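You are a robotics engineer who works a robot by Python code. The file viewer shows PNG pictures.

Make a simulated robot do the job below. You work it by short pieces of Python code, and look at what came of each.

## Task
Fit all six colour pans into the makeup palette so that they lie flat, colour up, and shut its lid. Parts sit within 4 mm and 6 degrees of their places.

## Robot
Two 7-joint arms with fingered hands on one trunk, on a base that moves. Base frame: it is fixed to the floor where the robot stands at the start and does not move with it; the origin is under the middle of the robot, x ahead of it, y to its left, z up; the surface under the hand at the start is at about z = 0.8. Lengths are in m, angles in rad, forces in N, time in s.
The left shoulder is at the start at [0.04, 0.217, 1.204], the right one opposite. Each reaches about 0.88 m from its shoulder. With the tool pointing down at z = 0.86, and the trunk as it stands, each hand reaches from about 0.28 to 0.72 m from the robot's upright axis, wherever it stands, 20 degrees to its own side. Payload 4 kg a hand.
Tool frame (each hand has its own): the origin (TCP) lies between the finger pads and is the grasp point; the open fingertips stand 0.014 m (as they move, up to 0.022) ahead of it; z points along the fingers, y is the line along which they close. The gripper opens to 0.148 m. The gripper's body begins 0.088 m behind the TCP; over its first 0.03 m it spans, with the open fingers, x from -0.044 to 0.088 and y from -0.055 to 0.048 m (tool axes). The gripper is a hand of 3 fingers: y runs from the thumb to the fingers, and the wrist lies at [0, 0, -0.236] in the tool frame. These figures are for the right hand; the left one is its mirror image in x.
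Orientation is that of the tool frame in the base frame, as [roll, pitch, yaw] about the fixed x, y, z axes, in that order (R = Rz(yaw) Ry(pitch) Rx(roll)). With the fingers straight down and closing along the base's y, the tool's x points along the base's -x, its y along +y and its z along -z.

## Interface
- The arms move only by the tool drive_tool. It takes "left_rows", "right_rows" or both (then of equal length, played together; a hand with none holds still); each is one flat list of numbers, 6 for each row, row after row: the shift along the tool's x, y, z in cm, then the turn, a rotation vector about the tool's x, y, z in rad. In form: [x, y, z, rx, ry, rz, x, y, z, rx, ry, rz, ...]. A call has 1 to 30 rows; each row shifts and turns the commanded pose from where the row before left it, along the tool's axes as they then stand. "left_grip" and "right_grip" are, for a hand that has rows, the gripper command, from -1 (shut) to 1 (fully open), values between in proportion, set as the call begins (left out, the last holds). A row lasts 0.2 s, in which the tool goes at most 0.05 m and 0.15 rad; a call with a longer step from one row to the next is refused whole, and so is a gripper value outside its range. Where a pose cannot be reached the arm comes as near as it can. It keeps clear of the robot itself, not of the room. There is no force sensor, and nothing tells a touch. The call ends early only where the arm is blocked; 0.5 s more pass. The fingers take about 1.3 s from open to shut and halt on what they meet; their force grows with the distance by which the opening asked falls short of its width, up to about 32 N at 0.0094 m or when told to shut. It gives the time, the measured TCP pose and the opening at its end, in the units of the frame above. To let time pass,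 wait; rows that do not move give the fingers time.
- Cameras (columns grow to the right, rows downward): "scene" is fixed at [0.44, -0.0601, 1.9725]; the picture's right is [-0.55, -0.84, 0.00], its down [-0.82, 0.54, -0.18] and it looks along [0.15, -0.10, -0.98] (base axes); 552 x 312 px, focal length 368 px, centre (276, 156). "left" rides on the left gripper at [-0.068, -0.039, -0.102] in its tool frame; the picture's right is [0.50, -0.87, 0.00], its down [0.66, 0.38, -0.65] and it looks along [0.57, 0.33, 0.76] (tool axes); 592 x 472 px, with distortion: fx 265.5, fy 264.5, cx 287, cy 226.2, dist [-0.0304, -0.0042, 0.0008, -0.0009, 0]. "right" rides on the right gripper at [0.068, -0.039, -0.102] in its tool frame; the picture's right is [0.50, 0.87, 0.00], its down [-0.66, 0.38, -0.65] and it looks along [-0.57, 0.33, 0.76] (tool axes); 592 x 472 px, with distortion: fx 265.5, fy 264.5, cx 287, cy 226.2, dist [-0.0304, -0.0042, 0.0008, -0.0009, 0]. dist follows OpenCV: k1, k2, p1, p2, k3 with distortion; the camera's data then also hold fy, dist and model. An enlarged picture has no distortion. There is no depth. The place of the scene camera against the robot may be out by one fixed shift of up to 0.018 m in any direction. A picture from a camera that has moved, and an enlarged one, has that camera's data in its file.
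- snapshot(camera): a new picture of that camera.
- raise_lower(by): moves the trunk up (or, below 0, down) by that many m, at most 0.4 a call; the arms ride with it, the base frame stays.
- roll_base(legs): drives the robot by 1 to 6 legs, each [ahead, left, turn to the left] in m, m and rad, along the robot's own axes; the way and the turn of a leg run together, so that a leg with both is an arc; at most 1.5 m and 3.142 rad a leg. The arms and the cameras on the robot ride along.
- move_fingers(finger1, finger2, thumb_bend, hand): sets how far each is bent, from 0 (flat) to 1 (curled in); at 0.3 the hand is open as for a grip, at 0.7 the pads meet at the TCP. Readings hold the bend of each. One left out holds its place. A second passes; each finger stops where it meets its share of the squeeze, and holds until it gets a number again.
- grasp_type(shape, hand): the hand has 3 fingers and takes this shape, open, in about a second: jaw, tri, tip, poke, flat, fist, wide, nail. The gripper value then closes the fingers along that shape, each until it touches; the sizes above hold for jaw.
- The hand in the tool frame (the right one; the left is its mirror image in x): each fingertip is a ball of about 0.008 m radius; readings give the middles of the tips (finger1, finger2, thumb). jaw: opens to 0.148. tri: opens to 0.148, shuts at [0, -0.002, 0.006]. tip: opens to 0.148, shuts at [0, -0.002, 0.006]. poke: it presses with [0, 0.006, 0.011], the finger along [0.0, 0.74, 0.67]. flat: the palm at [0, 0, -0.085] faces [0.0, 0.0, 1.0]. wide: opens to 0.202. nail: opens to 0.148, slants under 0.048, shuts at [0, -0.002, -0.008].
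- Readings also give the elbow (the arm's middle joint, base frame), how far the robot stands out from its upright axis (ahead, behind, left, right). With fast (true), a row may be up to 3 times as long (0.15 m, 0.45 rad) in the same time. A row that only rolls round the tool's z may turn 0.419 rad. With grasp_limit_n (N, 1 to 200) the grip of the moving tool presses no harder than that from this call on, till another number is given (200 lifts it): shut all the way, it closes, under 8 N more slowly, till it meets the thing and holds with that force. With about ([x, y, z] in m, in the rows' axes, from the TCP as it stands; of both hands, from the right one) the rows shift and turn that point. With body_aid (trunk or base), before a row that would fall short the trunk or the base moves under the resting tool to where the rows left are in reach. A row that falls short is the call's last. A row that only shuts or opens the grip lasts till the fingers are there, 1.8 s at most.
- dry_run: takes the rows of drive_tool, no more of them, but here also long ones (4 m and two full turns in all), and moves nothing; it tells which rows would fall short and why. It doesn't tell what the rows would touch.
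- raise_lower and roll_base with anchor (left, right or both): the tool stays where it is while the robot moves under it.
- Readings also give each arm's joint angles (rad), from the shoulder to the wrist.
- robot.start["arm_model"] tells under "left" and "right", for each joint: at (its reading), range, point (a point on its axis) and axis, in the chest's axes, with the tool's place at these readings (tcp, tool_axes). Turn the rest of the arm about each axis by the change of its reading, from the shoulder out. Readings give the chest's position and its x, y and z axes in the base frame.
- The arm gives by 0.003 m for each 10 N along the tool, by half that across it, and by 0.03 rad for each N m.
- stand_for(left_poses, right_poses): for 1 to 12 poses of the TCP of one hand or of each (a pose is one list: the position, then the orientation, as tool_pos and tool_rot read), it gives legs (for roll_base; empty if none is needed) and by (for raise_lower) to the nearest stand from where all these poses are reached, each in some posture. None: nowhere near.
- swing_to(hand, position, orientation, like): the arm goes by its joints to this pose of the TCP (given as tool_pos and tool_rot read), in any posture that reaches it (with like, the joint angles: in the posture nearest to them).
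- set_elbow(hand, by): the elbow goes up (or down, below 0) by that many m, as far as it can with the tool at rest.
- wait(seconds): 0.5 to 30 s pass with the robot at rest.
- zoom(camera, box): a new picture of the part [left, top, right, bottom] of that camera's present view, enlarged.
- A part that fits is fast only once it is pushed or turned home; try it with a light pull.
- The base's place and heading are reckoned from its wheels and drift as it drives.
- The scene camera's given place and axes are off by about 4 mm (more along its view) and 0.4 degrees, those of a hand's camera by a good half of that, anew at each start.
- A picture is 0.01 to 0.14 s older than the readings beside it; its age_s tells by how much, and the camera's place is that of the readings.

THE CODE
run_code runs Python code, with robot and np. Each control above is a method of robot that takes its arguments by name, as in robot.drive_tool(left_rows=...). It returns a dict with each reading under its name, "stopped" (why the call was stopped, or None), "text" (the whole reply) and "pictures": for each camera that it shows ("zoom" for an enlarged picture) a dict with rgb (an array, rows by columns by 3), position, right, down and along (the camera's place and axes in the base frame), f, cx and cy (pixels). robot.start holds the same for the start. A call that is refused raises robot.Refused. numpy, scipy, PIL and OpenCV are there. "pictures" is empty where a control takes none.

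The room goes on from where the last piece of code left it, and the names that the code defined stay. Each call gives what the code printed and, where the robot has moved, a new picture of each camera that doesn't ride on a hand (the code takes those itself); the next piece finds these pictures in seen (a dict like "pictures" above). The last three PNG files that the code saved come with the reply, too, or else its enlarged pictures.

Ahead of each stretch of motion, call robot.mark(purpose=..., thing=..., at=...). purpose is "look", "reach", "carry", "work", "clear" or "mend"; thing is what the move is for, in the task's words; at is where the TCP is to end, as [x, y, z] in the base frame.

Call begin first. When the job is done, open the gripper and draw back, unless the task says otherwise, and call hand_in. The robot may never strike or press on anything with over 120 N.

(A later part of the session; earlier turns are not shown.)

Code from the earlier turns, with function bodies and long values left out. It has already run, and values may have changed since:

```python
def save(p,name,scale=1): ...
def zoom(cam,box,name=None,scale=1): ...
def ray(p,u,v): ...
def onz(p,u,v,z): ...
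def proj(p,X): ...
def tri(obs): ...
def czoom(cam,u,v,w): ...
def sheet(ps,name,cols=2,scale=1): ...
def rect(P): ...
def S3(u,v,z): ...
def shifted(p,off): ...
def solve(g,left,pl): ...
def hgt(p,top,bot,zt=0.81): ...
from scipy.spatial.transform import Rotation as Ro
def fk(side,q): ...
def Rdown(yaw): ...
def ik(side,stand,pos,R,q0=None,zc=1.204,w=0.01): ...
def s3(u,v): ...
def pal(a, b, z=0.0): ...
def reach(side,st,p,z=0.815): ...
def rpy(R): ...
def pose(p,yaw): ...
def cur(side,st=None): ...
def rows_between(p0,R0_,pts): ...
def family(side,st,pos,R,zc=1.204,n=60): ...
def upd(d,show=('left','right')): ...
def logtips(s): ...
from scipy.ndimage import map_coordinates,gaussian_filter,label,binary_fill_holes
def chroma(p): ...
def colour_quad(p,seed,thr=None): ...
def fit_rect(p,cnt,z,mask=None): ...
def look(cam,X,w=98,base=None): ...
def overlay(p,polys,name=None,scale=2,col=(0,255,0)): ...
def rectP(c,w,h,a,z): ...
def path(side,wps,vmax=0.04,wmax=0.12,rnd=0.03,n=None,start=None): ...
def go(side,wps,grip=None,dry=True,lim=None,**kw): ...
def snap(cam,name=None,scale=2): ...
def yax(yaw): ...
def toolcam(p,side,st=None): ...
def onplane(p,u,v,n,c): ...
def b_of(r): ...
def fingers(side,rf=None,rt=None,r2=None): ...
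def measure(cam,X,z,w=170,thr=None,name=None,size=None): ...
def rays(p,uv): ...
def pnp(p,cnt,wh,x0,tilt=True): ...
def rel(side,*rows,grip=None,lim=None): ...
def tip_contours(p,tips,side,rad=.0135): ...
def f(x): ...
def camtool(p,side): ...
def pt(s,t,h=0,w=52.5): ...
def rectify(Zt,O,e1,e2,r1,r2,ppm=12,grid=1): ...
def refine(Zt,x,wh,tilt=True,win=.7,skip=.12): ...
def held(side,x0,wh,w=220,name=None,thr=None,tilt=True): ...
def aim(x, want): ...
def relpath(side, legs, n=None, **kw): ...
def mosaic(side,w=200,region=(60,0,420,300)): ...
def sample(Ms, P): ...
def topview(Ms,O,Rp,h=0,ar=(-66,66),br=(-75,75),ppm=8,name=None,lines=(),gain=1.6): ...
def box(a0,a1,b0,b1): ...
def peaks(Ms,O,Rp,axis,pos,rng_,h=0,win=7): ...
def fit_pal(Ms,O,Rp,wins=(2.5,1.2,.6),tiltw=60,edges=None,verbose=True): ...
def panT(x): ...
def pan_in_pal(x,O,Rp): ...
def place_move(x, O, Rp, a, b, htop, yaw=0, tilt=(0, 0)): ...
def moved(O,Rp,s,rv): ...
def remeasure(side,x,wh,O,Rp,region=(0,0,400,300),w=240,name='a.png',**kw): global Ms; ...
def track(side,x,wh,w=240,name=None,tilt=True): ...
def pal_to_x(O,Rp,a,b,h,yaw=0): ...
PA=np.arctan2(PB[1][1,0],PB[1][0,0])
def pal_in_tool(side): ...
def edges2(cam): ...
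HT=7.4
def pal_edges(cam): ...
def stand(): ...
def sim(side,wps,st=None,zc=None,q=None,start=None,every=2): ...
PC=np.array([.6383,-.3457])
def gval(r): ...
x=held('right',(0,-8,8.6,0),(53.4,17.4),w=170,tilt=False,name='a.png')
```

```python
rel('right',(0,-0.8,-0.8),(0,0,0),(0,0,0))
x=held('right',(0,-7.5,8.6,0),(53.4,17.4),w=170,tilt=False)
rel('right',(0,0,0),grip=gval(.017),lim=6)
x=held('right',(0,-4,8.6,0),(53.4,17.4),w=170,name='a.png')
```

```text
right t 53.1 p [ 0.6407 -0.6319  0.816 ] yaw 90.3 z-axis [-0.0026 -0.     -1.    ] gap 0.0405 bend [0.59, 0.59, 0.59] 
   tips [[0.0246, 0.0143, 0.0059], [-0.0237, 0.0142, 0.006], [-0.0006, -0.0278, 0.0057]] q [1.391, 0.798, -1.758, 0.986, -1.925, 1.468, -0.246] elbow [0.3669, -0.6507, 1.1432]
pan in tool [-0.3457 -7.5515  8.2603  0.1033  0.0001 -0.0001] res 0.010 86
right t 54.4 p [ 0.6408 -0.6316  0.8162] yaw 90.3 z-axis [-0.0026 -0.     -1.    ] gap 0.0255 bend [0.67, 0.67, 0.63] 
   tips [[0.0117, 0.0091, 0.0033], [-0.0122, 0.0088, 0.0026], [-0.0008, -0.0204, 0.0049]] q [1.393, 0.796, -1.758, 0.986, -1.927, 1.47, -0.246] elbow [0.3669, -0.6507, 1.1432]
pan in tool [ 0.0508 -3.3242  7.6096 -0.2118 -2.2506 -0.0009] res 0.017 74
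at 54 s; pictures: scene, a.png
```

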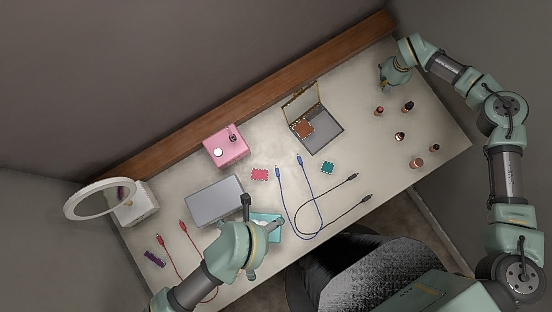

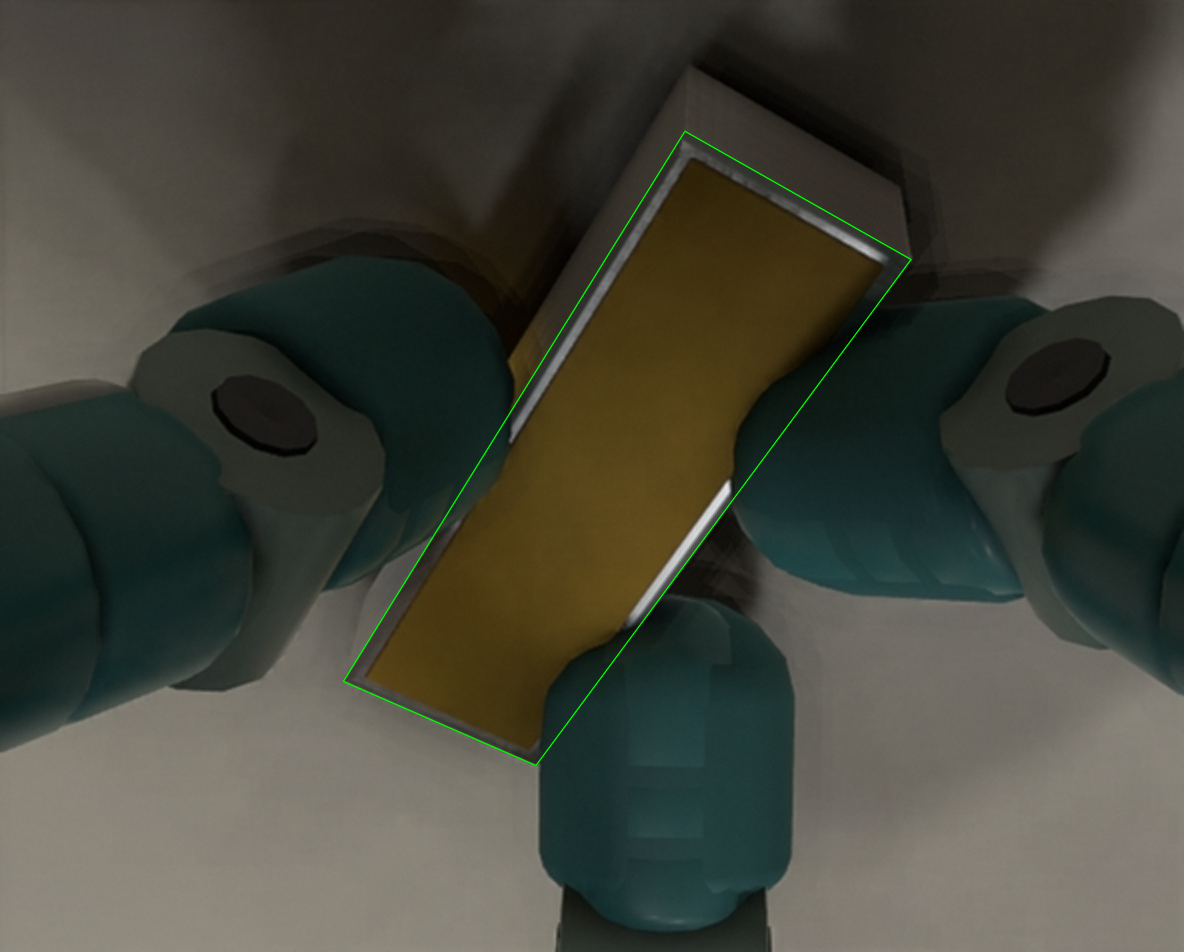

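```python
robot.mark(purpose='carry',thing='gold colour pan',at=[.60,-.385,.84])
rel('right',(0,0,-4),(0,0,-7))
x=track('right',x,(53.4,17.4),w=170,name='a.png')
```

```text
right t 55.3 p [ 0.6405 -0.6324  0.8281] yaw 90.3 z-axis [-0.0036  0.001  -1.    ] gap 0.0231 bend [0.67, 0.67, 0.64] 
   tips [[0.0131, 0.009, 0.0038], [-0.0121, 0.0084, 0.0037], [-0.0004, -0.0191, 0.0063]] q [1.415, 0.806, -1.763, 1.007, -1.932, 1.489, -0.244] elbow [0.3678, -0.6555, 1.1511]
pan in tool [-0.0026 -2.9292  7.8503 -0.1835 -1.2344 -1.5803] res 0.010 70
at 55 s; pictures: scene, a.png
```

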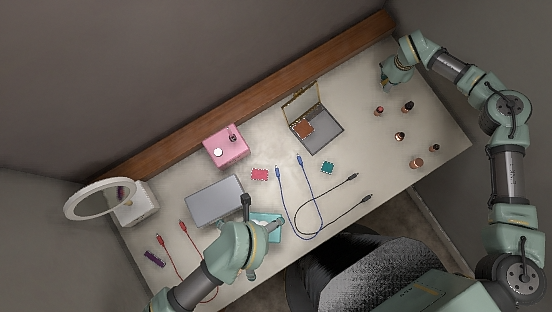

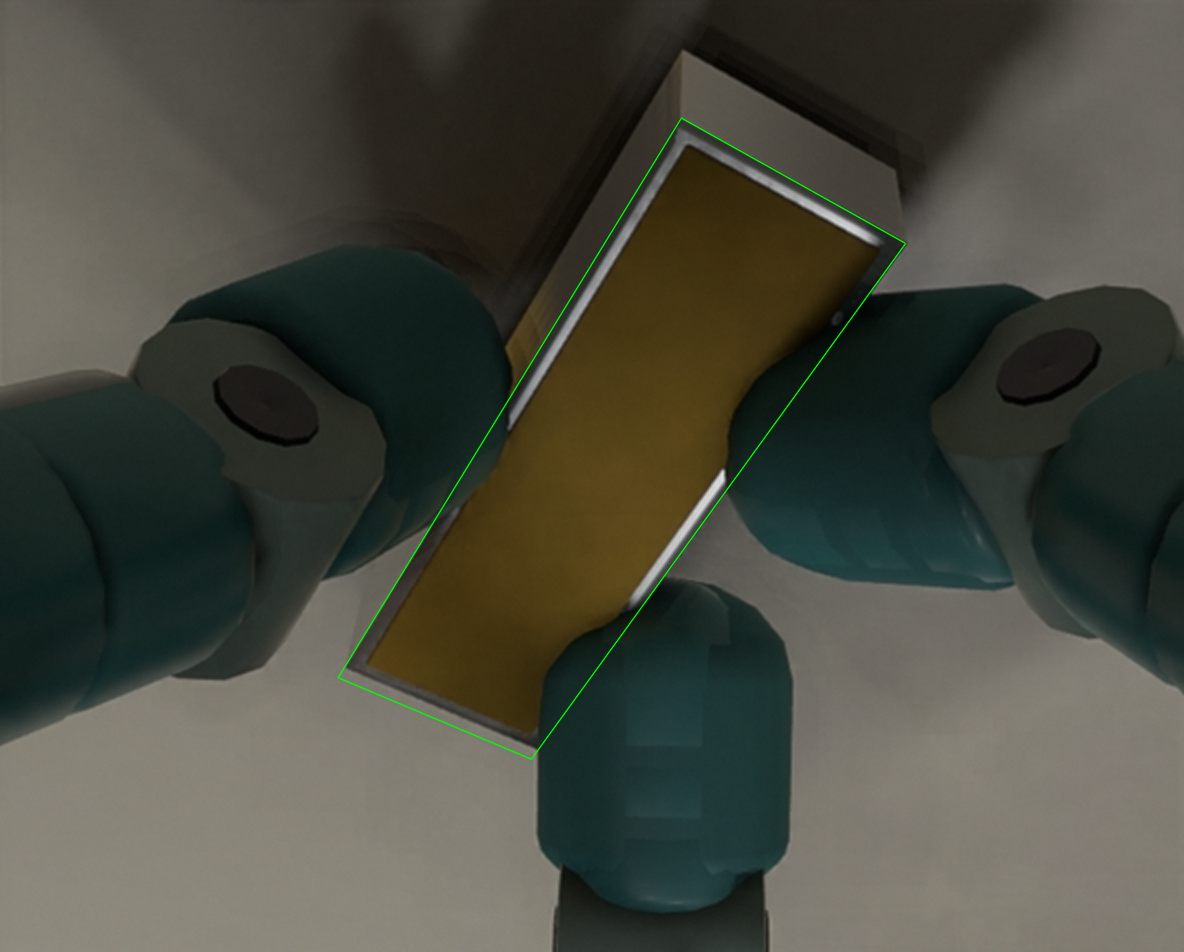

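```python
def refine2(Zt,x,wh,tilt=True,wins=(1.6,.8,.6),skip=.08,tw=1e3):
    g=gaussian_filter(np.asarray(Zt['rgb']).astype(float),(.7,.7,0));H,W=g.shape[:2]
    def smp(P):
        uv=proj(Zt,P/1000)
        if uv.min()<2 or uv[:,0].max()>W-3 or uv[:,1].max()>H-3: return None,None
        return uv,np.array([map_coordinates(g[...,c_],[uv[:,1],uv[:,0]],order=3,prefilter=False) for c_ in range(3)]).T
    x=np.array(x,float);c,R=panT(x)
    _,pr=smp(np.array([c+R@[s*wh[0],t*wh[1],0] for s in np.linspace(-.25,.25,5) for t in np.linspace(-.25,.25,5)]))
    ch=lambda a:(a+2)/(a+2).sum(-1,keepdims=True)
    c0=np.median(ch(pr),0);gy=np.array([.34,.335,.325]);dv=c0-gy
    for win in wins:
        c,Rp_=panT(x);pts=[];cnts=[]
        for ax in (0,1):
            for sg in (1,-1):
                n=Rp_[:,ax]*sg;t_=Rp_[:,1-ax];ds=np.arange(-win-.4,win+.7,.02);n0=len(pts)
                for s in np.linspace(-.5+skip,.5-skip,max(14,int(wh[1-ax]/1.2)))*wh[1-ax]:
                    uv,pr=smp(c+np.outer(wh[ax]/2+ds,n)+t_*s)
                    if uv is None: continue
                    cc=ch(pr)-gy;sc_=cc@dv/(dv@dv)
                    if sc_[:10].min()<.62: continue
                    k=np.argmax(sc_<.55)
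                    if k<12 or k>len(ds)-30: continue
                    if np.linalg.norm(cc[k+22]-max(sc_[k+22],0)*dv)>.045: continue
                    gr=np.linalg.norm(np.gradient(pr,axis=0),axis=1);j=k-12+gr[k-12:k+17].argmax()
                    if k-12<j<k+16: pts.append(uv[j])
                cnts.append(len(pts)-n0)
        x,res=pnp(Zt,np.array(pts),wh,np.r_[x[:3],np.radians(x[3:])],tilt)
    return x,res,cnts
def track(side,x,wh,w=240,name=None,tilt=True,wins=(1.6,.8,.6),quiet=False):
    wh=np.array(wh)-2.4;x=np.r_[x,np.zeros(6-len(x))]
    base=camtool(snap(side),side);Zt=camtool(look(side,np.array(x[:3])/1000,w,base),side)
    x,res,n=refine2(Zt,x,wh,tilt,wins)
    if not quiet: print('pan in tool',x,'res %.3f'%res,n)
    if name:
        c,R=panT(x);overlay(Zt,[[(c+R@[s*(wh[0]+2.4)/2,t*(wh[1]+2.4)/2,0])/1000 for s,t in((1,1),(-1,1),(-1,-1),(1,-1))]],name)
    return x
x=track('right',[0,-3,8.2,-.2,-1.5,0],(53.4,17.4),w=170,name='a.png')
```

```text
pan in tool [ 0.2292 -2.8546  8.0856 -0.6895 -1.7643  0.321 ] res 0.004 [14, 14, 17, 35]
at 55 s; pictures: a.png
```

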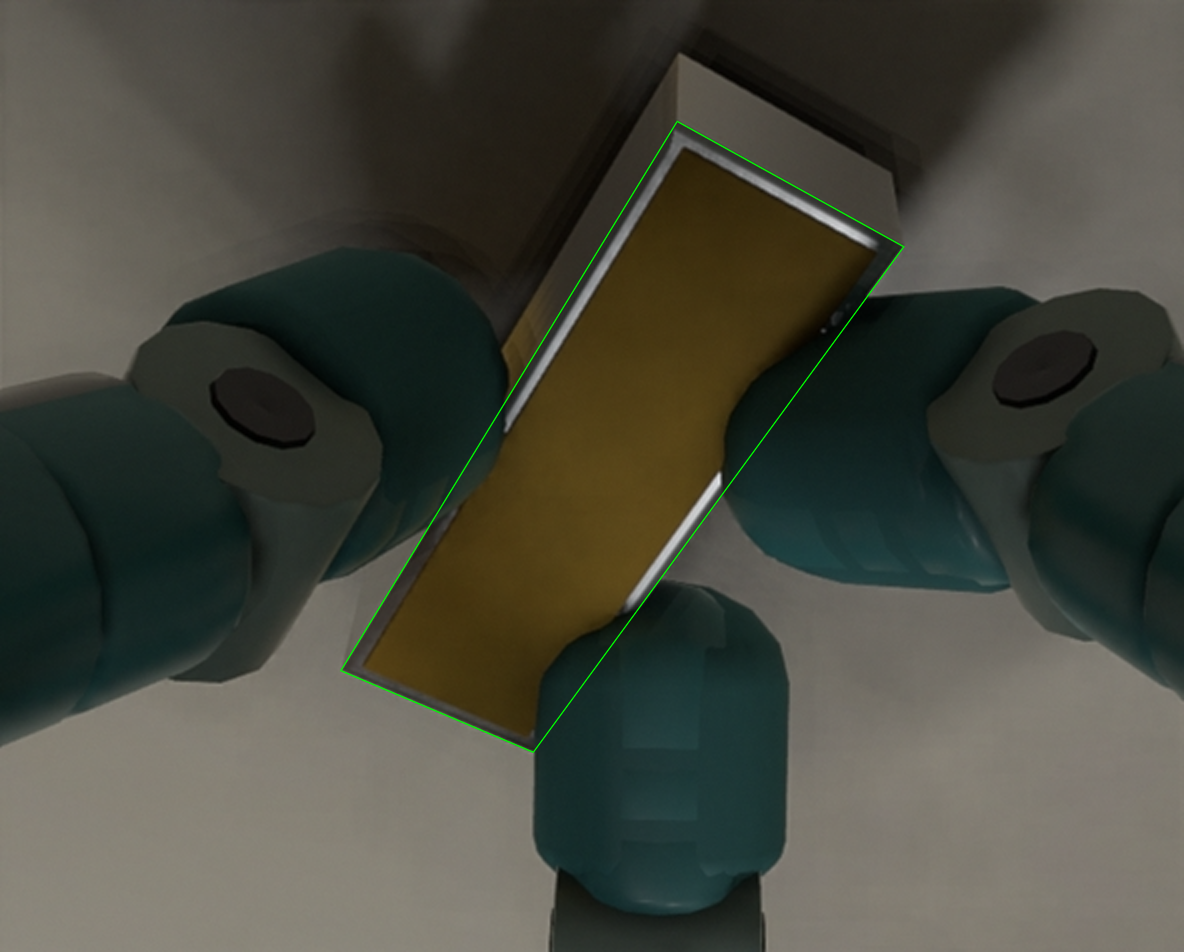

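```python
go('right',[([.648,-.585,.83],Rdown(np.radians(92)))],vmax=.025)
x=track('right',x,(53.4,17.4),w=170,name='a.png')
```

```text
right t 56.4 p [ 0.6484 -0.5846  0.8289] yaw 91.9 z-axis [ 0.0007 -0.002  -1.    ] gap 0.0231 bend [0.67, 0.67, 0.64] 
   tips [[0.0118, 0.0089, 0.0026], [-0.0106, 0.0089, 0.0043], [-0.0004, -0.0191, 0.0063]] q [1.426, 0.757, -1.766, 1.084, -1.965, 1.494, -0.14] elbow [0.3803, -0.6425, 1.1519]
pan in tool [ 0.067  -2.8799  7.8875  0.1981 -2.5052  0.3036] res 0.015 [14, 14, 14, 35]
at 56 s; pictures: scene, a.png
```

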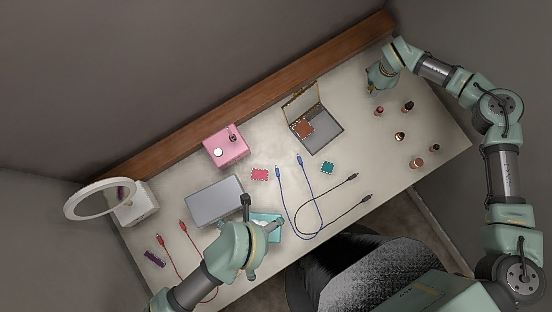

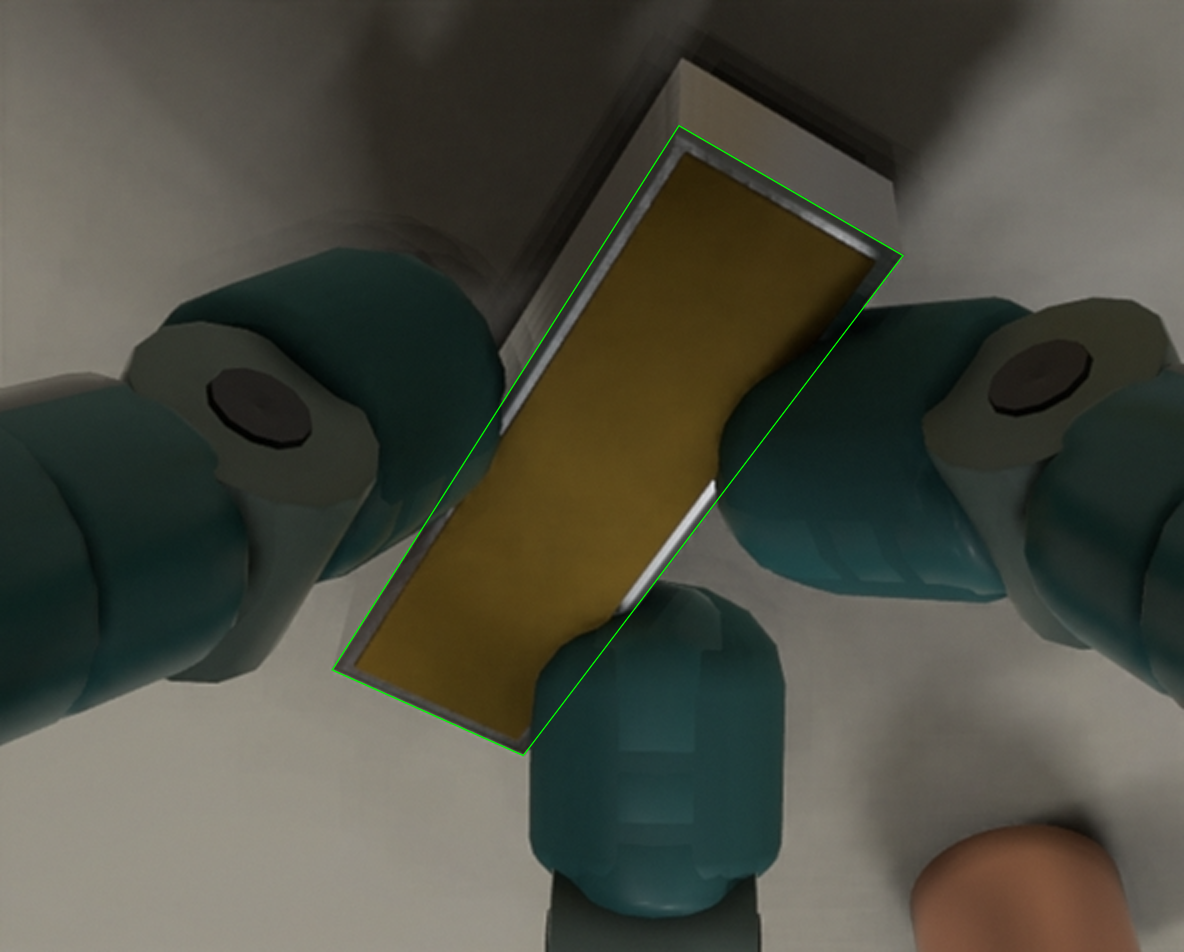

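```python
def pal(a,b,z=0.0): return np.array([PC[0]+a*np.cos(PA)-b*np.sin(PA),PC[1]+a*np.sin(PA)+b*np.cos(PA),z])
tg=pal(-48.5e-3,-36.5e-3,.834);print(tg)
go('right',[([.645,-.50,.836],Rdown(np.radians(94))),([.605,-.44,.838],Rdown(PA+np.pi/2)),(tg,Rdown(PA+np.pi/2))],vmax=.03,rnd=.03)
x=track('right',x,(53.4,17.4),w=170)
snap('right','r.png')
O,Rp=pal_in_tool('right')
Ms=mosaic('right',region=(20,60,420,380))
O,Rp=fit_pal(Ms,O,Rp,wins=(3,1.5,.6));print(pan_in_pal(x,O,Rp))
topview(Ms,O,Rp,name='a.png',lines=box(-54.8,54.8,-63.8,63.8));
```

```text
[ 0.5942 -0.3874  0.834 ]
right t 59.5 p [ 0.5926 -0.3866  0.8341] yaw 96.5 z-axis [-0.007   0.0032 -1.    ] gap 0.0231 bend [0.67, 0.68, 0.64] 
   tips [[0.0118, 0.0089, 0.0026], [-0.0106, 0.0089, 0.0043], [-0.0004, -0.0191, 0.0063]] q [1.436, 0.6, -1.765, 1.555, -2.135, 1.548, 0.407] elbow [0.4136, -0.5912, 1.15]
pan in tool [ 0.2108 -3.089   7.8186 -0.4294 -2.5566  0.0923] res 0.017 [14, 14, 14, 34]
palette O [-35.8245 -49.3569  28.8284] edges [(68.1, 20, -0.01), (63.05, 17, 0.01), (-63.7, 39, 0.01), (-59.2, 28, 0.0)] up [-0.0052  0.0021 -1.    ]
(array([-46.2268, -36.1414,  20.918 ]), np.float64(90.43610914604825), array([ 2.6735, -0.2046]))
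at 59 s; pictures: scene, r.png, a.png
```

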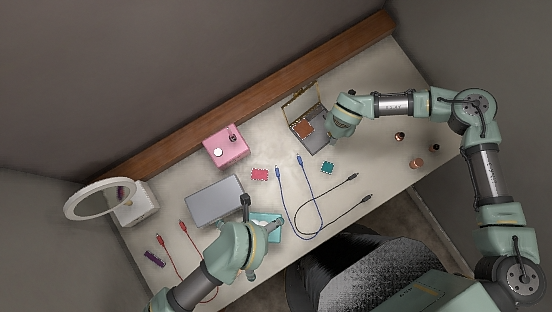

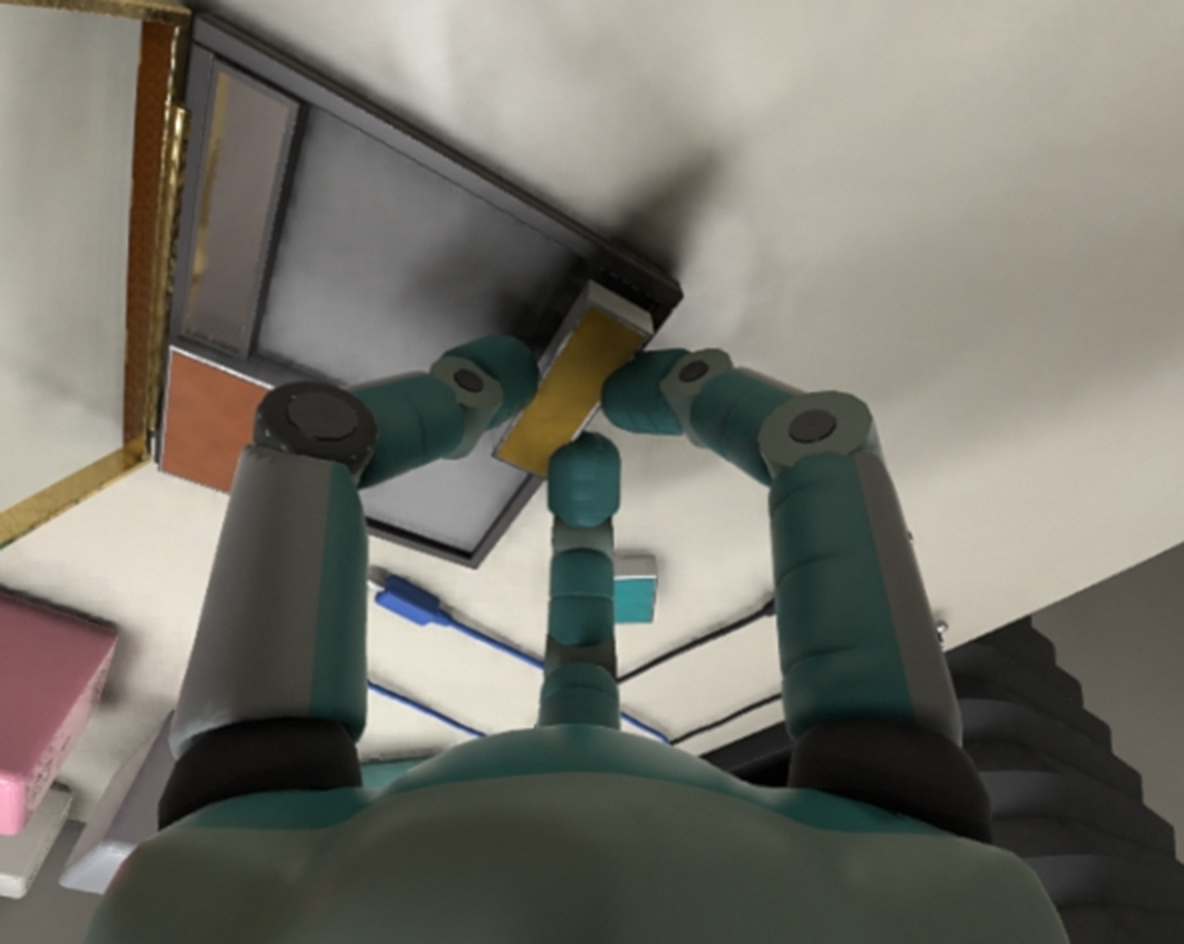

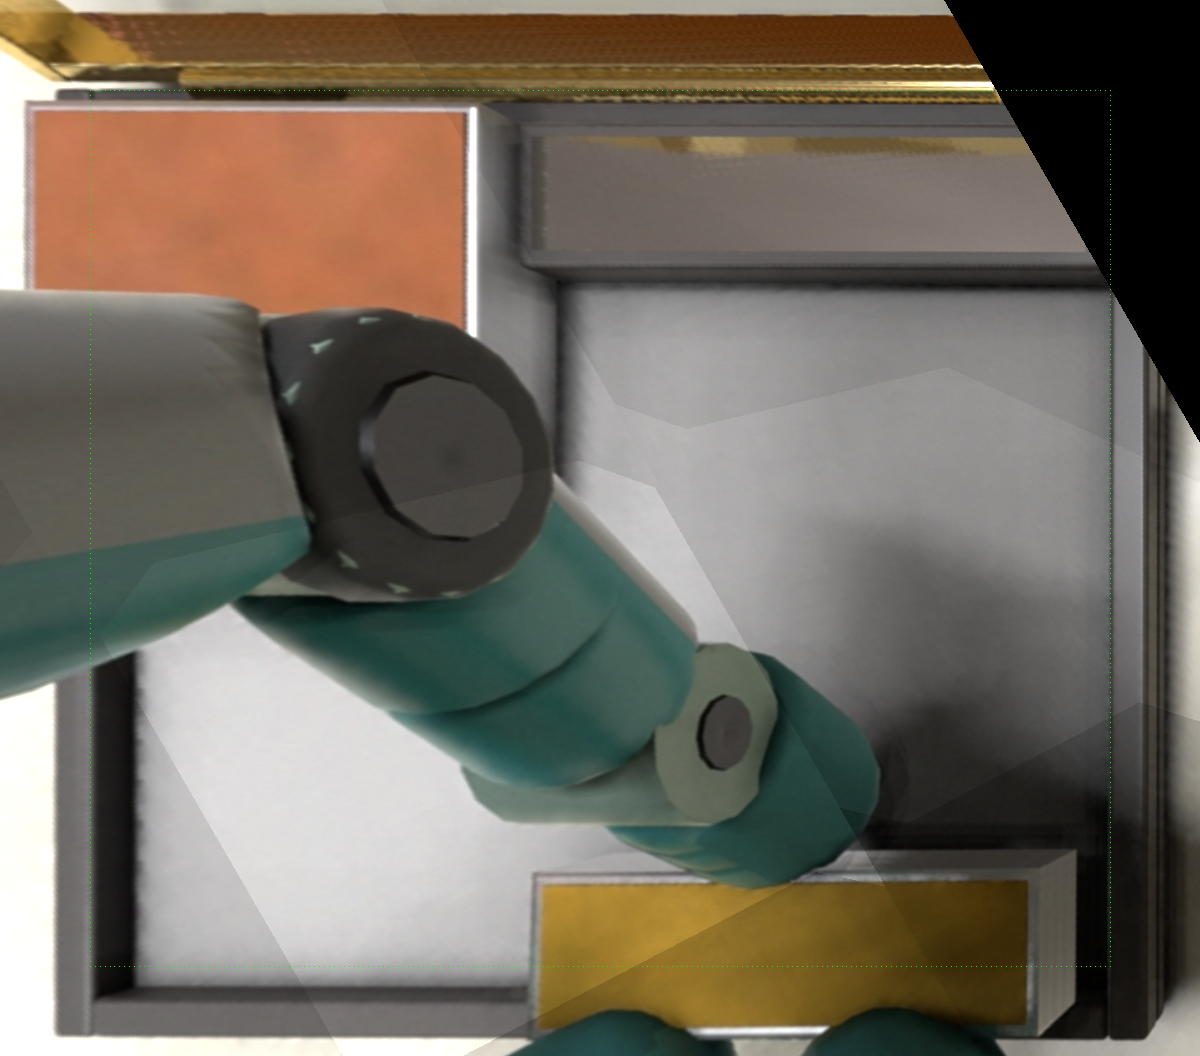

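```python
O=O+Rp@[-4.5,0,0]
O,Rp=fit_pal(Ms,O,Rp,wins=(1.2,.8,.6));print(pan_in_pal(x,O,Rp))
topview(Ms,O,Rp,name='a.png',lines=box(-54.8,54.8,-63.8,63.8)+box(36.8,54.8,-63.8,8.2));
xb=track('right',pal_to_x(O,Rp,27.5,35.3,HT),(53.4,53.4),w=150,wins=(1,.6)) if False else None
t,R_=cur('right');print('palette in base',t+R_@O/1000)
```

```text
palette O [-36.1023 -44.4952  29.3952] edges [(68.1, 21, -0.01), (63.05, 19, 0.04), (-63.7, 40, 0.0), (36.18, 25, -0.08), (-59.2, 38, 0.17), (-54.0, 24, -0.08)] up [ 0.0003  0.0046 -1.    ]
(array([-41.2249, -36.4014,  21.7741]), np.float64(90.55538673621439), array([2.816, 0.113]))
palette in base [ 0.6325 -0.3456  0.8046]
at 59 s; pictures: a.png
```

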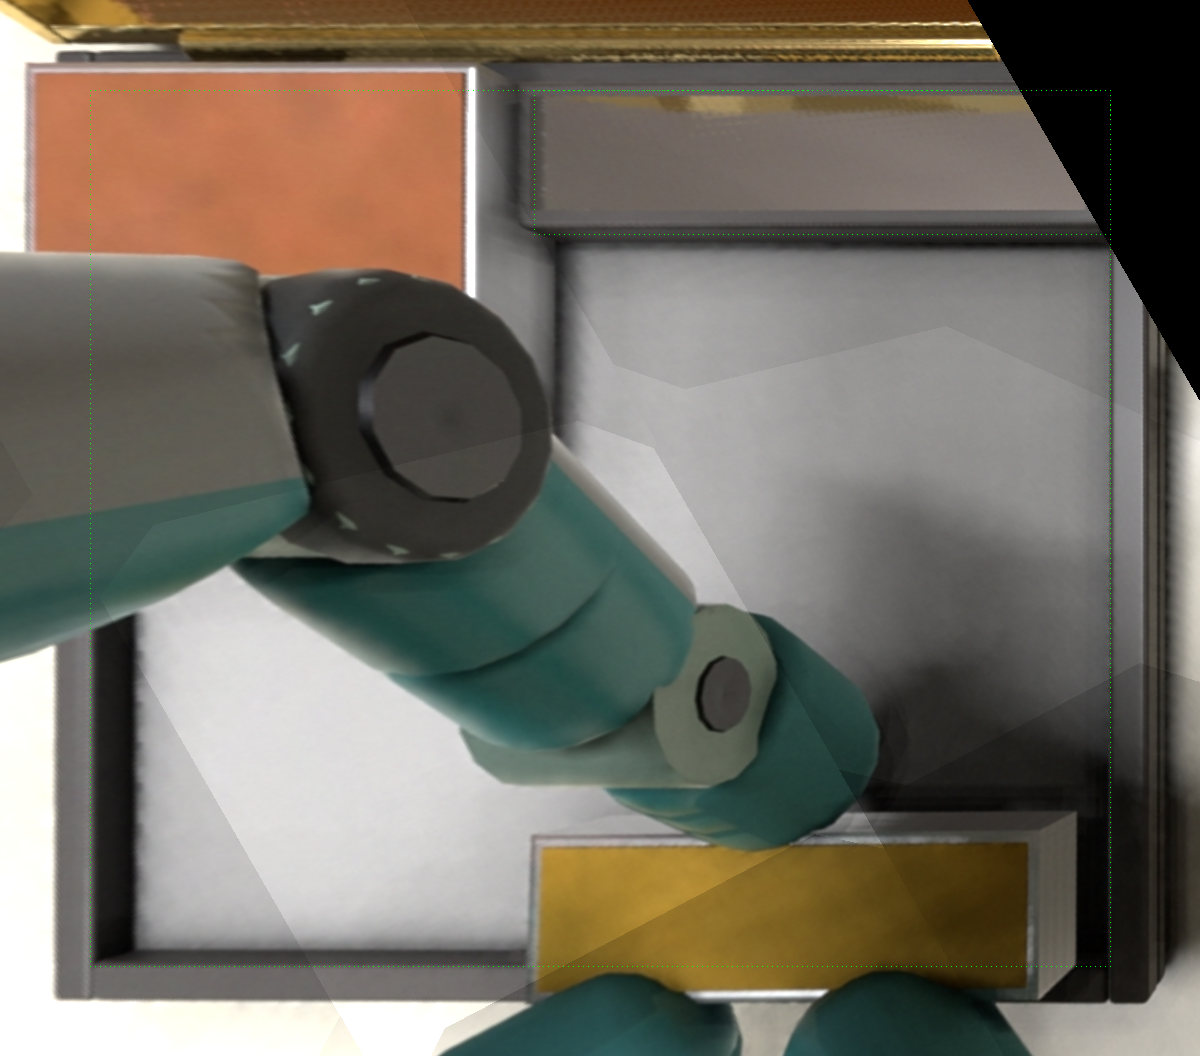

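```python
def shift_move(x,O,Rp,a,b,h,yaw):
    # keep the pan's tilt; only turn about the palette's normal and shift
    P,y0,_=pan_in_pal(x,O,Rp);dy=(yaw-y0+180)%360-180
    Rt=Ro.from_rotvec(Rp[:,2]*np.radians(dy)).as_matrix()
    return O+Rp@[a,b,h]-Rt@x[:3],Rp[:,2]*dy
def remeasure(side,x,wh,O,Rp,region=(20,60,420,380),w=200,name='a.png',wins=(1.5,.8,.6),h=0,**kw):
    global Ms
    x=track(side,x,wh,w=w,**kw)
    Ms=mosaic(side,region=region);O,Rp=fit_pal(Ms,O,Rp,wins=wins);print('pan in palette',pan_in_pal(x,O,Rp))
    if name: topview(Ms,O,Rp,h=h,name=name,lines=box(-54.8,54.8,-63.8,63.8)+box(36.8,54.8,-63.8,8.2))
    return x,O,Rp
s,rv=shift_move(x,O,Rp,-44.9,-36.3,9.0,90);print(s,rv)
robot.mark(purpose='carry',thing='gold colour pan',at=[.589,-.387,.821])
relpath('right',[((s[0],s[1],s[2]-8),rv),(s,rv)],vmax=.004,rnd=.002)
O,Rp=moved(O,Rp,s,rv)
x,O,Rp=remeasure('right',x,(53.4,17.4),O,Rp,w=170)
```

```text
[-0.1426  3.6145 12.7906] [-0.0001 -0.0025  0.5554]
right t 60.8 p [ 0.5901 -0.3882  0.8221] yaw 96.1 z-axis [ 0.002  -0.0038 -1.    ] gap 0.0234 bend [0.67, 0.68, 0.64] 
   tips [[0.0123, 0.008, 0.0034], [-0.0106, 0.0089, 0.0043], [-0.0004, -0.0191, 0.0063]] q [1.414, 0.604, -1.768, 1.566, -2.159, 1.529, 0.438] elbow [0.4136, -0.5904, 1.1452]
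pan in tool [ 0.1062 -3.1189  7.8884 -0.2845 -2.6636 -0.2735] res 0.003 [14, 14, 14, 34]
palette O [-37.1538 -47.9454  17.8471] edges [(68.1, 18, 0.03), (63.05, 15, -0.03), (-63.7, 40, 0.01), (36.18, 29, 0.05), (-59.2, 41, 0.07), (-54.0, 29, -0.13)] up [ 0.005  -0.0016 -1.    ]
pan in palette (array([-45.1017, -36.8957,  10.0716]), np.float64(89.8839803206264), array([ 2.5697, -0.0056]))
at 61 s; pictures: scene, a.png
```

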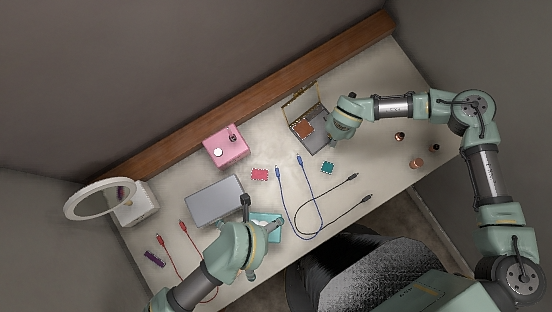

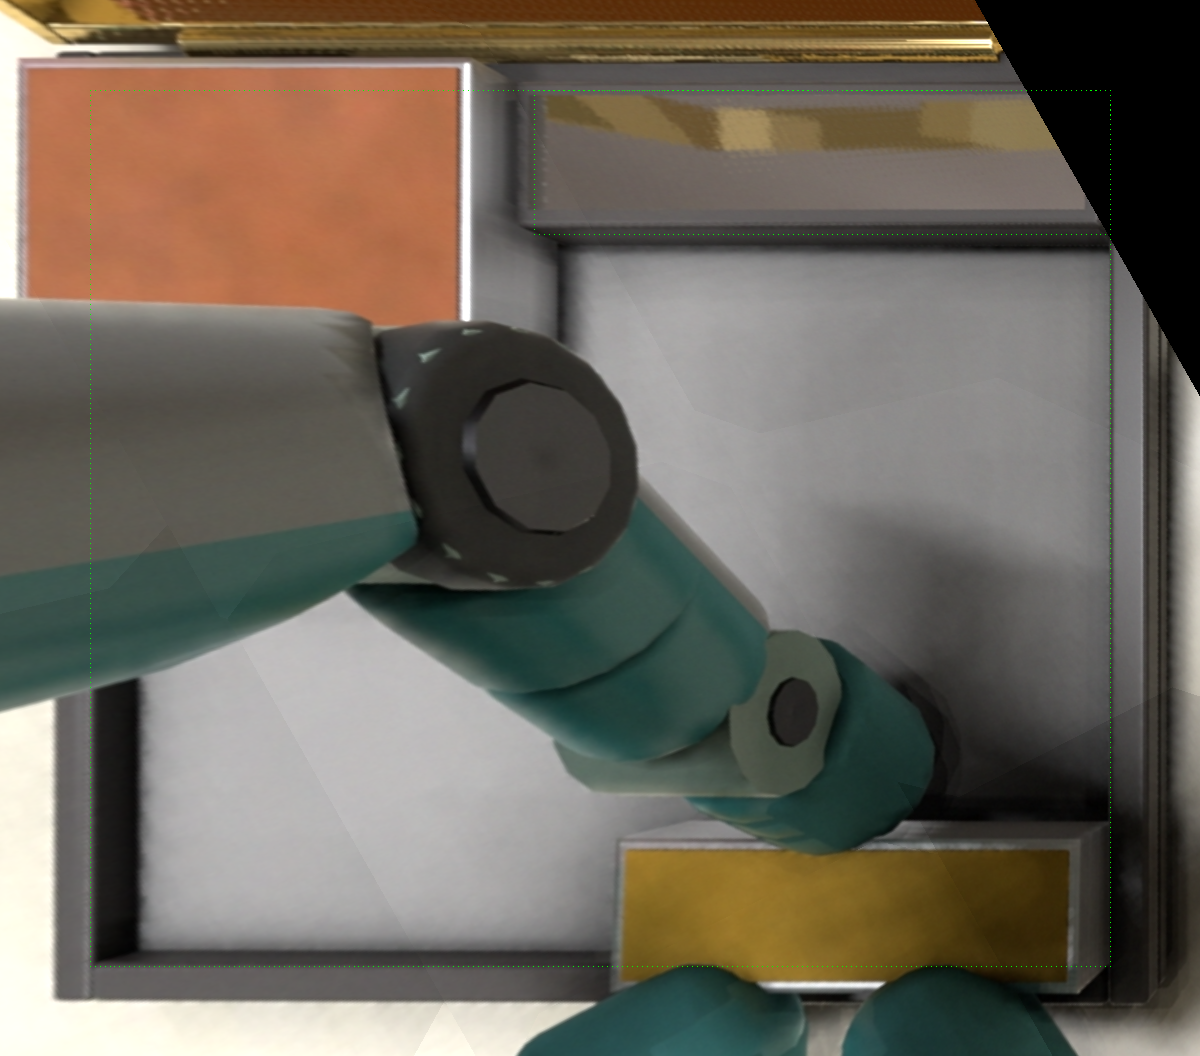

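```python
dv=Rp@[0,.4,-1.2]
rel('right',tuple(dv),(0,0,0),(0,0,0))
x,O,Rp=remeasure('right',x,(53.4,17.4),O-dv*.7,Rp,w=170)
```

```text
right t 61.4 p [ 0.5901 -0.3881  0.8219] yaw 95.9 z-axis [ 0.002  -0.0038 -1.    ] gap 0.0234 bend [0.67, 0.68, 0.64] 
   tips [[0.0117, 0.0093, 0.0023], [-0.0103, 0.0091, 0.0038], [-0.0004, -0.0191, 0.0063]] q [1.414, 0.6, -1.768, 1.562, -2.157, 1.529, 0.436] elbow [0.4149, -0.5925, 1.1407]
pan in tool [ 0.2135 -3.1943  7.6948 -0.3563 -2.6984 -0.1936] res 0.015 [14, 14, 14, 34]
palette O [-37.1428 -47.8837  17.7716] edges [(68.1, 18, 0.01), (63.05, 15, -0.04), (-63.7, 40, 0.0), (36.18, 18, -0.0), (-59.2, 40, 0.09), (-54.0, 29, -0.13)] up [ 0.0062 -0.0021 -1.    ]
pan in palette (array([-44.991 , -36.9546,  10.2155]), np.float64(89.91697890396591), array([2.5776, 0.1447]))
at 61 s; pictures: scene, a.png
```

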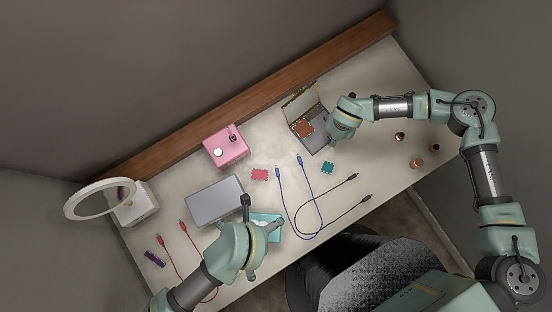

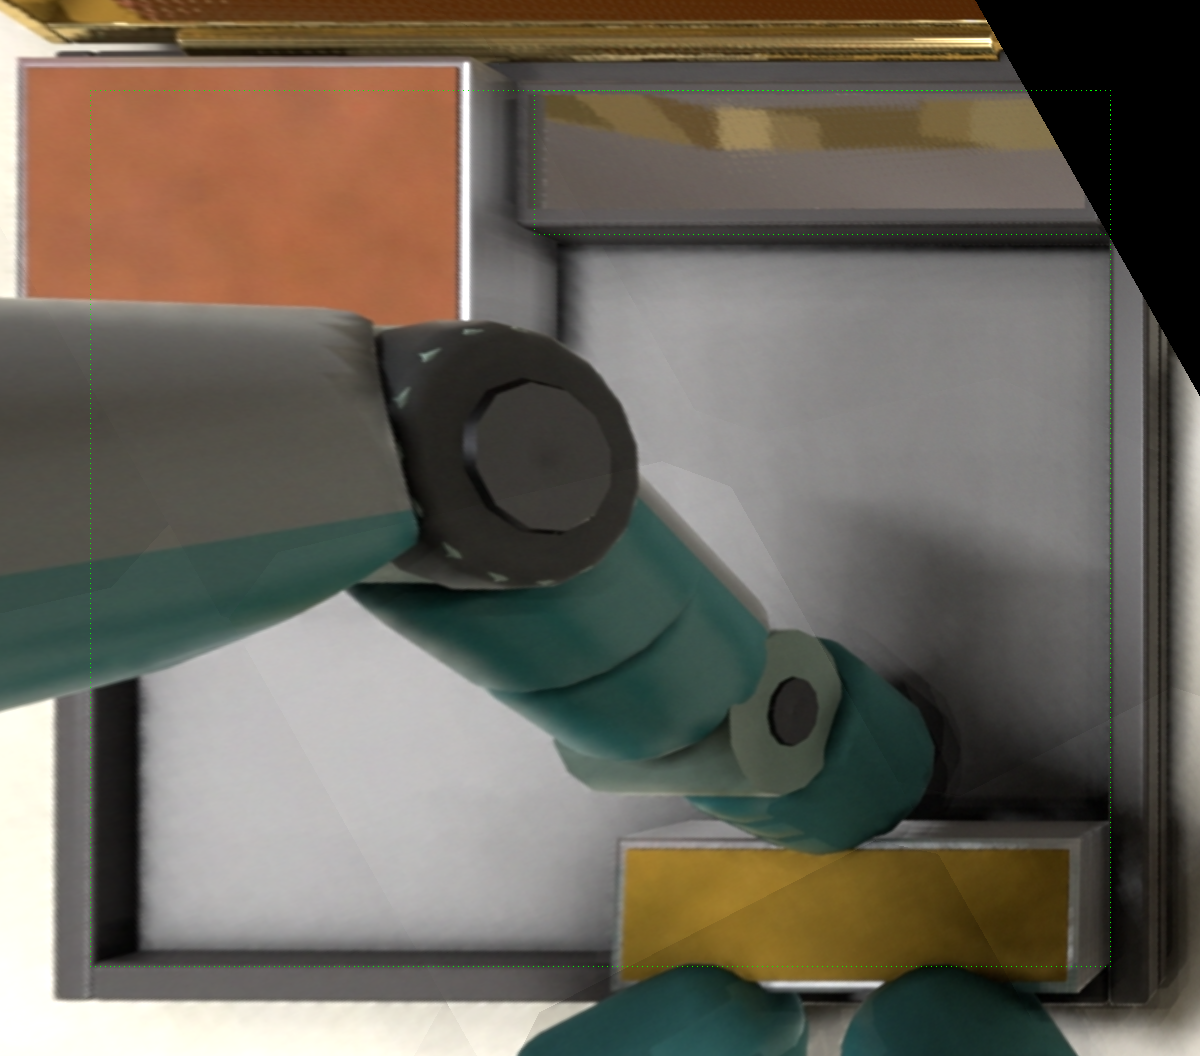

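```python
robot.mark(purpose='clear',thing='gold colour pan',at=[.590,-.388,.822])
rel('right',tuple(Rp@[0,0,1.6]),(0,0,0),(0,0,0),(0,0,0),grip=gval(.025))
xg,O,Rp=remeasure('right',pal_to_x(O,Rp,-45.4,-36.9,HT,90),(53.4,17.4),O,Rp,w=170,h=HT)
snap('right','r.png');
```

```text
right t 62.5 p [ 0.5898 -0.3879  0.822 ] yaw 96.1 z-axis [-0.0002 -0.004  -1.    ] gap 0.0318 bend [0.65, 0.65, 0.62] 
   tips [[0.0154, 0.0109, 0.0042], [-0.0151, 0.0117, 0.0031], [-0.0001, -0.0243, 0.0054]] q [1.414, 0.602, -1.768, 1.566, -2.157, 1.529, 0.438] elbow [0.4149, -0.5925, 1.1407]
pan in tool [ 0.2267 -4.1952  9.8289 -0.3194 -0.1053 -0.0398] res 0.003 [14, 14, 38, 42]
palette O [-36.8907 -48.2265  17.8285] edges [(68.1, 20, 0.05), (63.05, 17, -0.05), (-63.7, 40, 0.01), (36.18, 19, 0.01), (-59.2, 44, 0.12), (-54.0, 30, -0.13)] up [ 0.005  -0.0022 -1.    ]
pan in palette (array([-44.298 , -36.7794,   8.0876]), np.float64(89.93323975999228), array([-0.0211,  0.2484]))
at 63 s; pictures: scene, a.png, r.png
```

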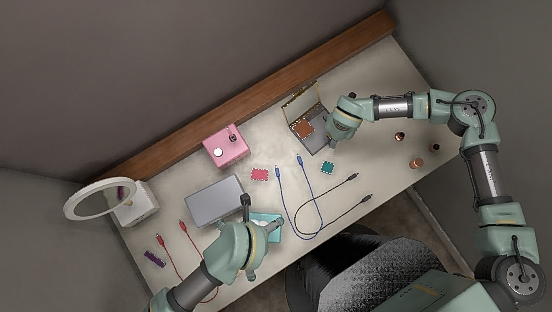

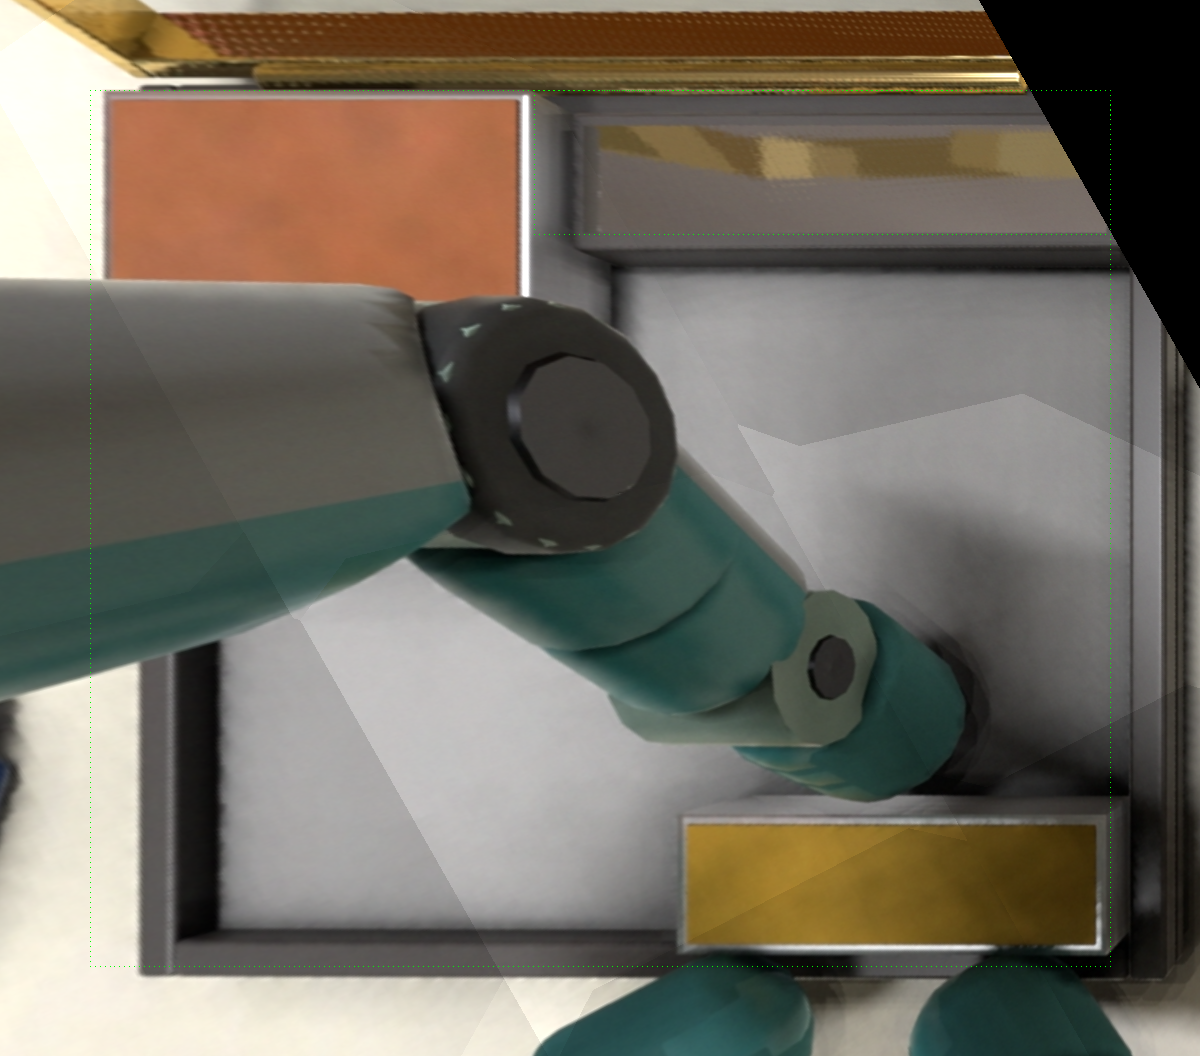

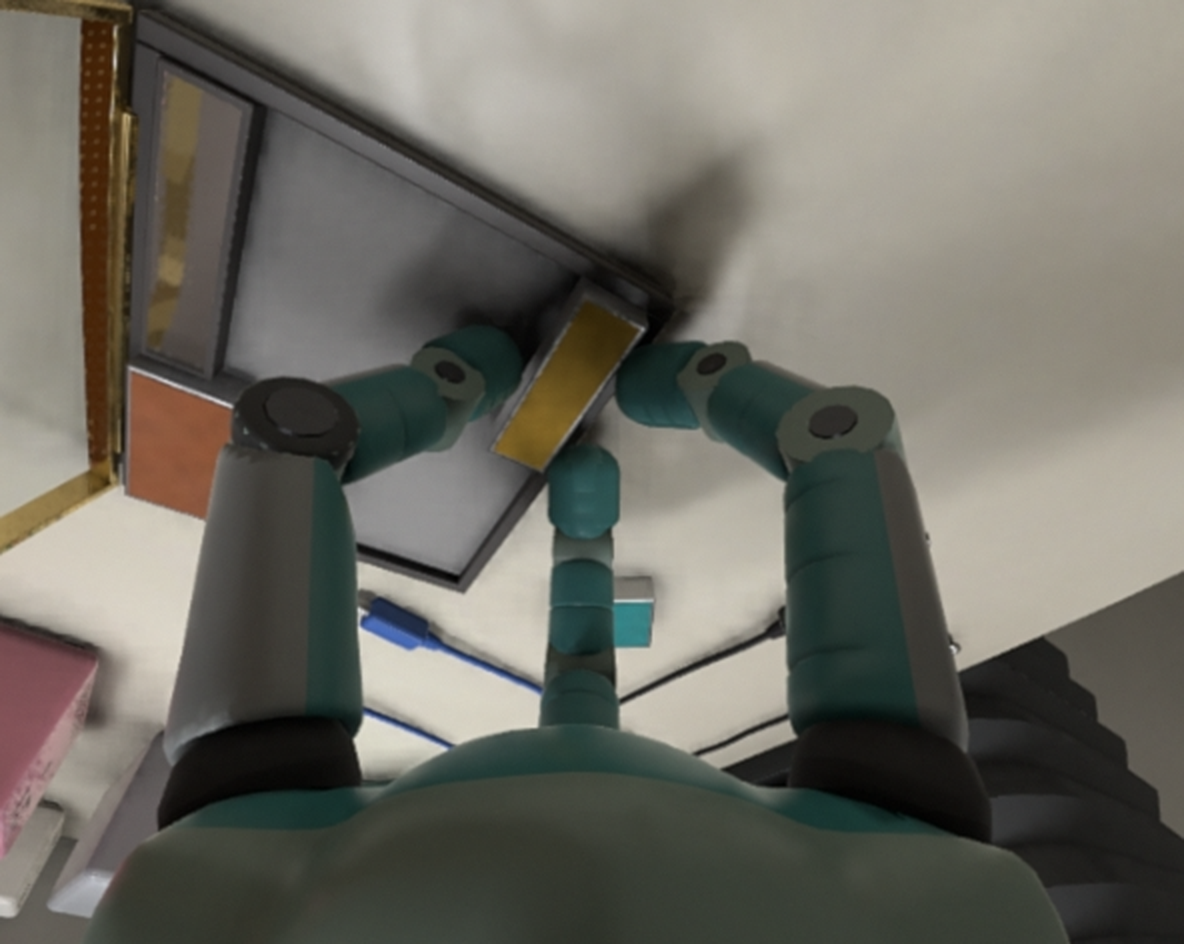

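```python
robot.mark(purpose='work',thing='gold colour pan',at=[.5845,-.3886,.8235])
d1=Rp@[-.5,0,1.5];d2=Rp@[-2.7,0,0]
rel('right',tuple(d1),tuple(d2),tuple(d2),(0,0,0))
O=O-d1-2*d2+Rp@[0,0,.7]
xg,O,Rp=remeasure('right',pal_to_x(O,Rp,-45.6,-36.8,8,90),(53.4,17.4),O,Rp,w=170,h=HT,wins=(2,1,.6))
```

```text
right t 64.0 p [ 0.5833 -0.3876  0.8233] yaw 96.1 z-axis [ 0.002  -0.0038 -1.    ] gap 0.035 bend [0.63, 0.63, 0.6] 
   tips [[0.0182, 0.0119, 0.005], [-0.0179, 0.0116, 0.0052], [-0.0006, -0.0264, 0.0059]] q [1.414, 0.614, -1.77, 1.595, -2.166, 1.531, 0.456] elbow [0.4113, -0.5943, 1.1424]
pan in tool [ 0.6719 -8.161   9.9473 -0.3506  3.3383  0.1329] res 0.005 [14, 14, 42, 41]
palette O [-36.1815 -54.1547  17.9531] edges [(68.1, 19, 0.04), (63.05, 16, -0.09), (-63.7, 38, -0.01), (36.18, 31, 0.02), (-59.2, 65, 0.06), (-54.0, 30, -0.24)] up [-0.0014 -0.0029 -1.    ]
pan in palette (array([-46.2904, -36.5201,   7.821 ]), np.float64(89.92607878466615), array([-3.4994,  0.0762]))
at 64 s; pictures: scene, a.png
```

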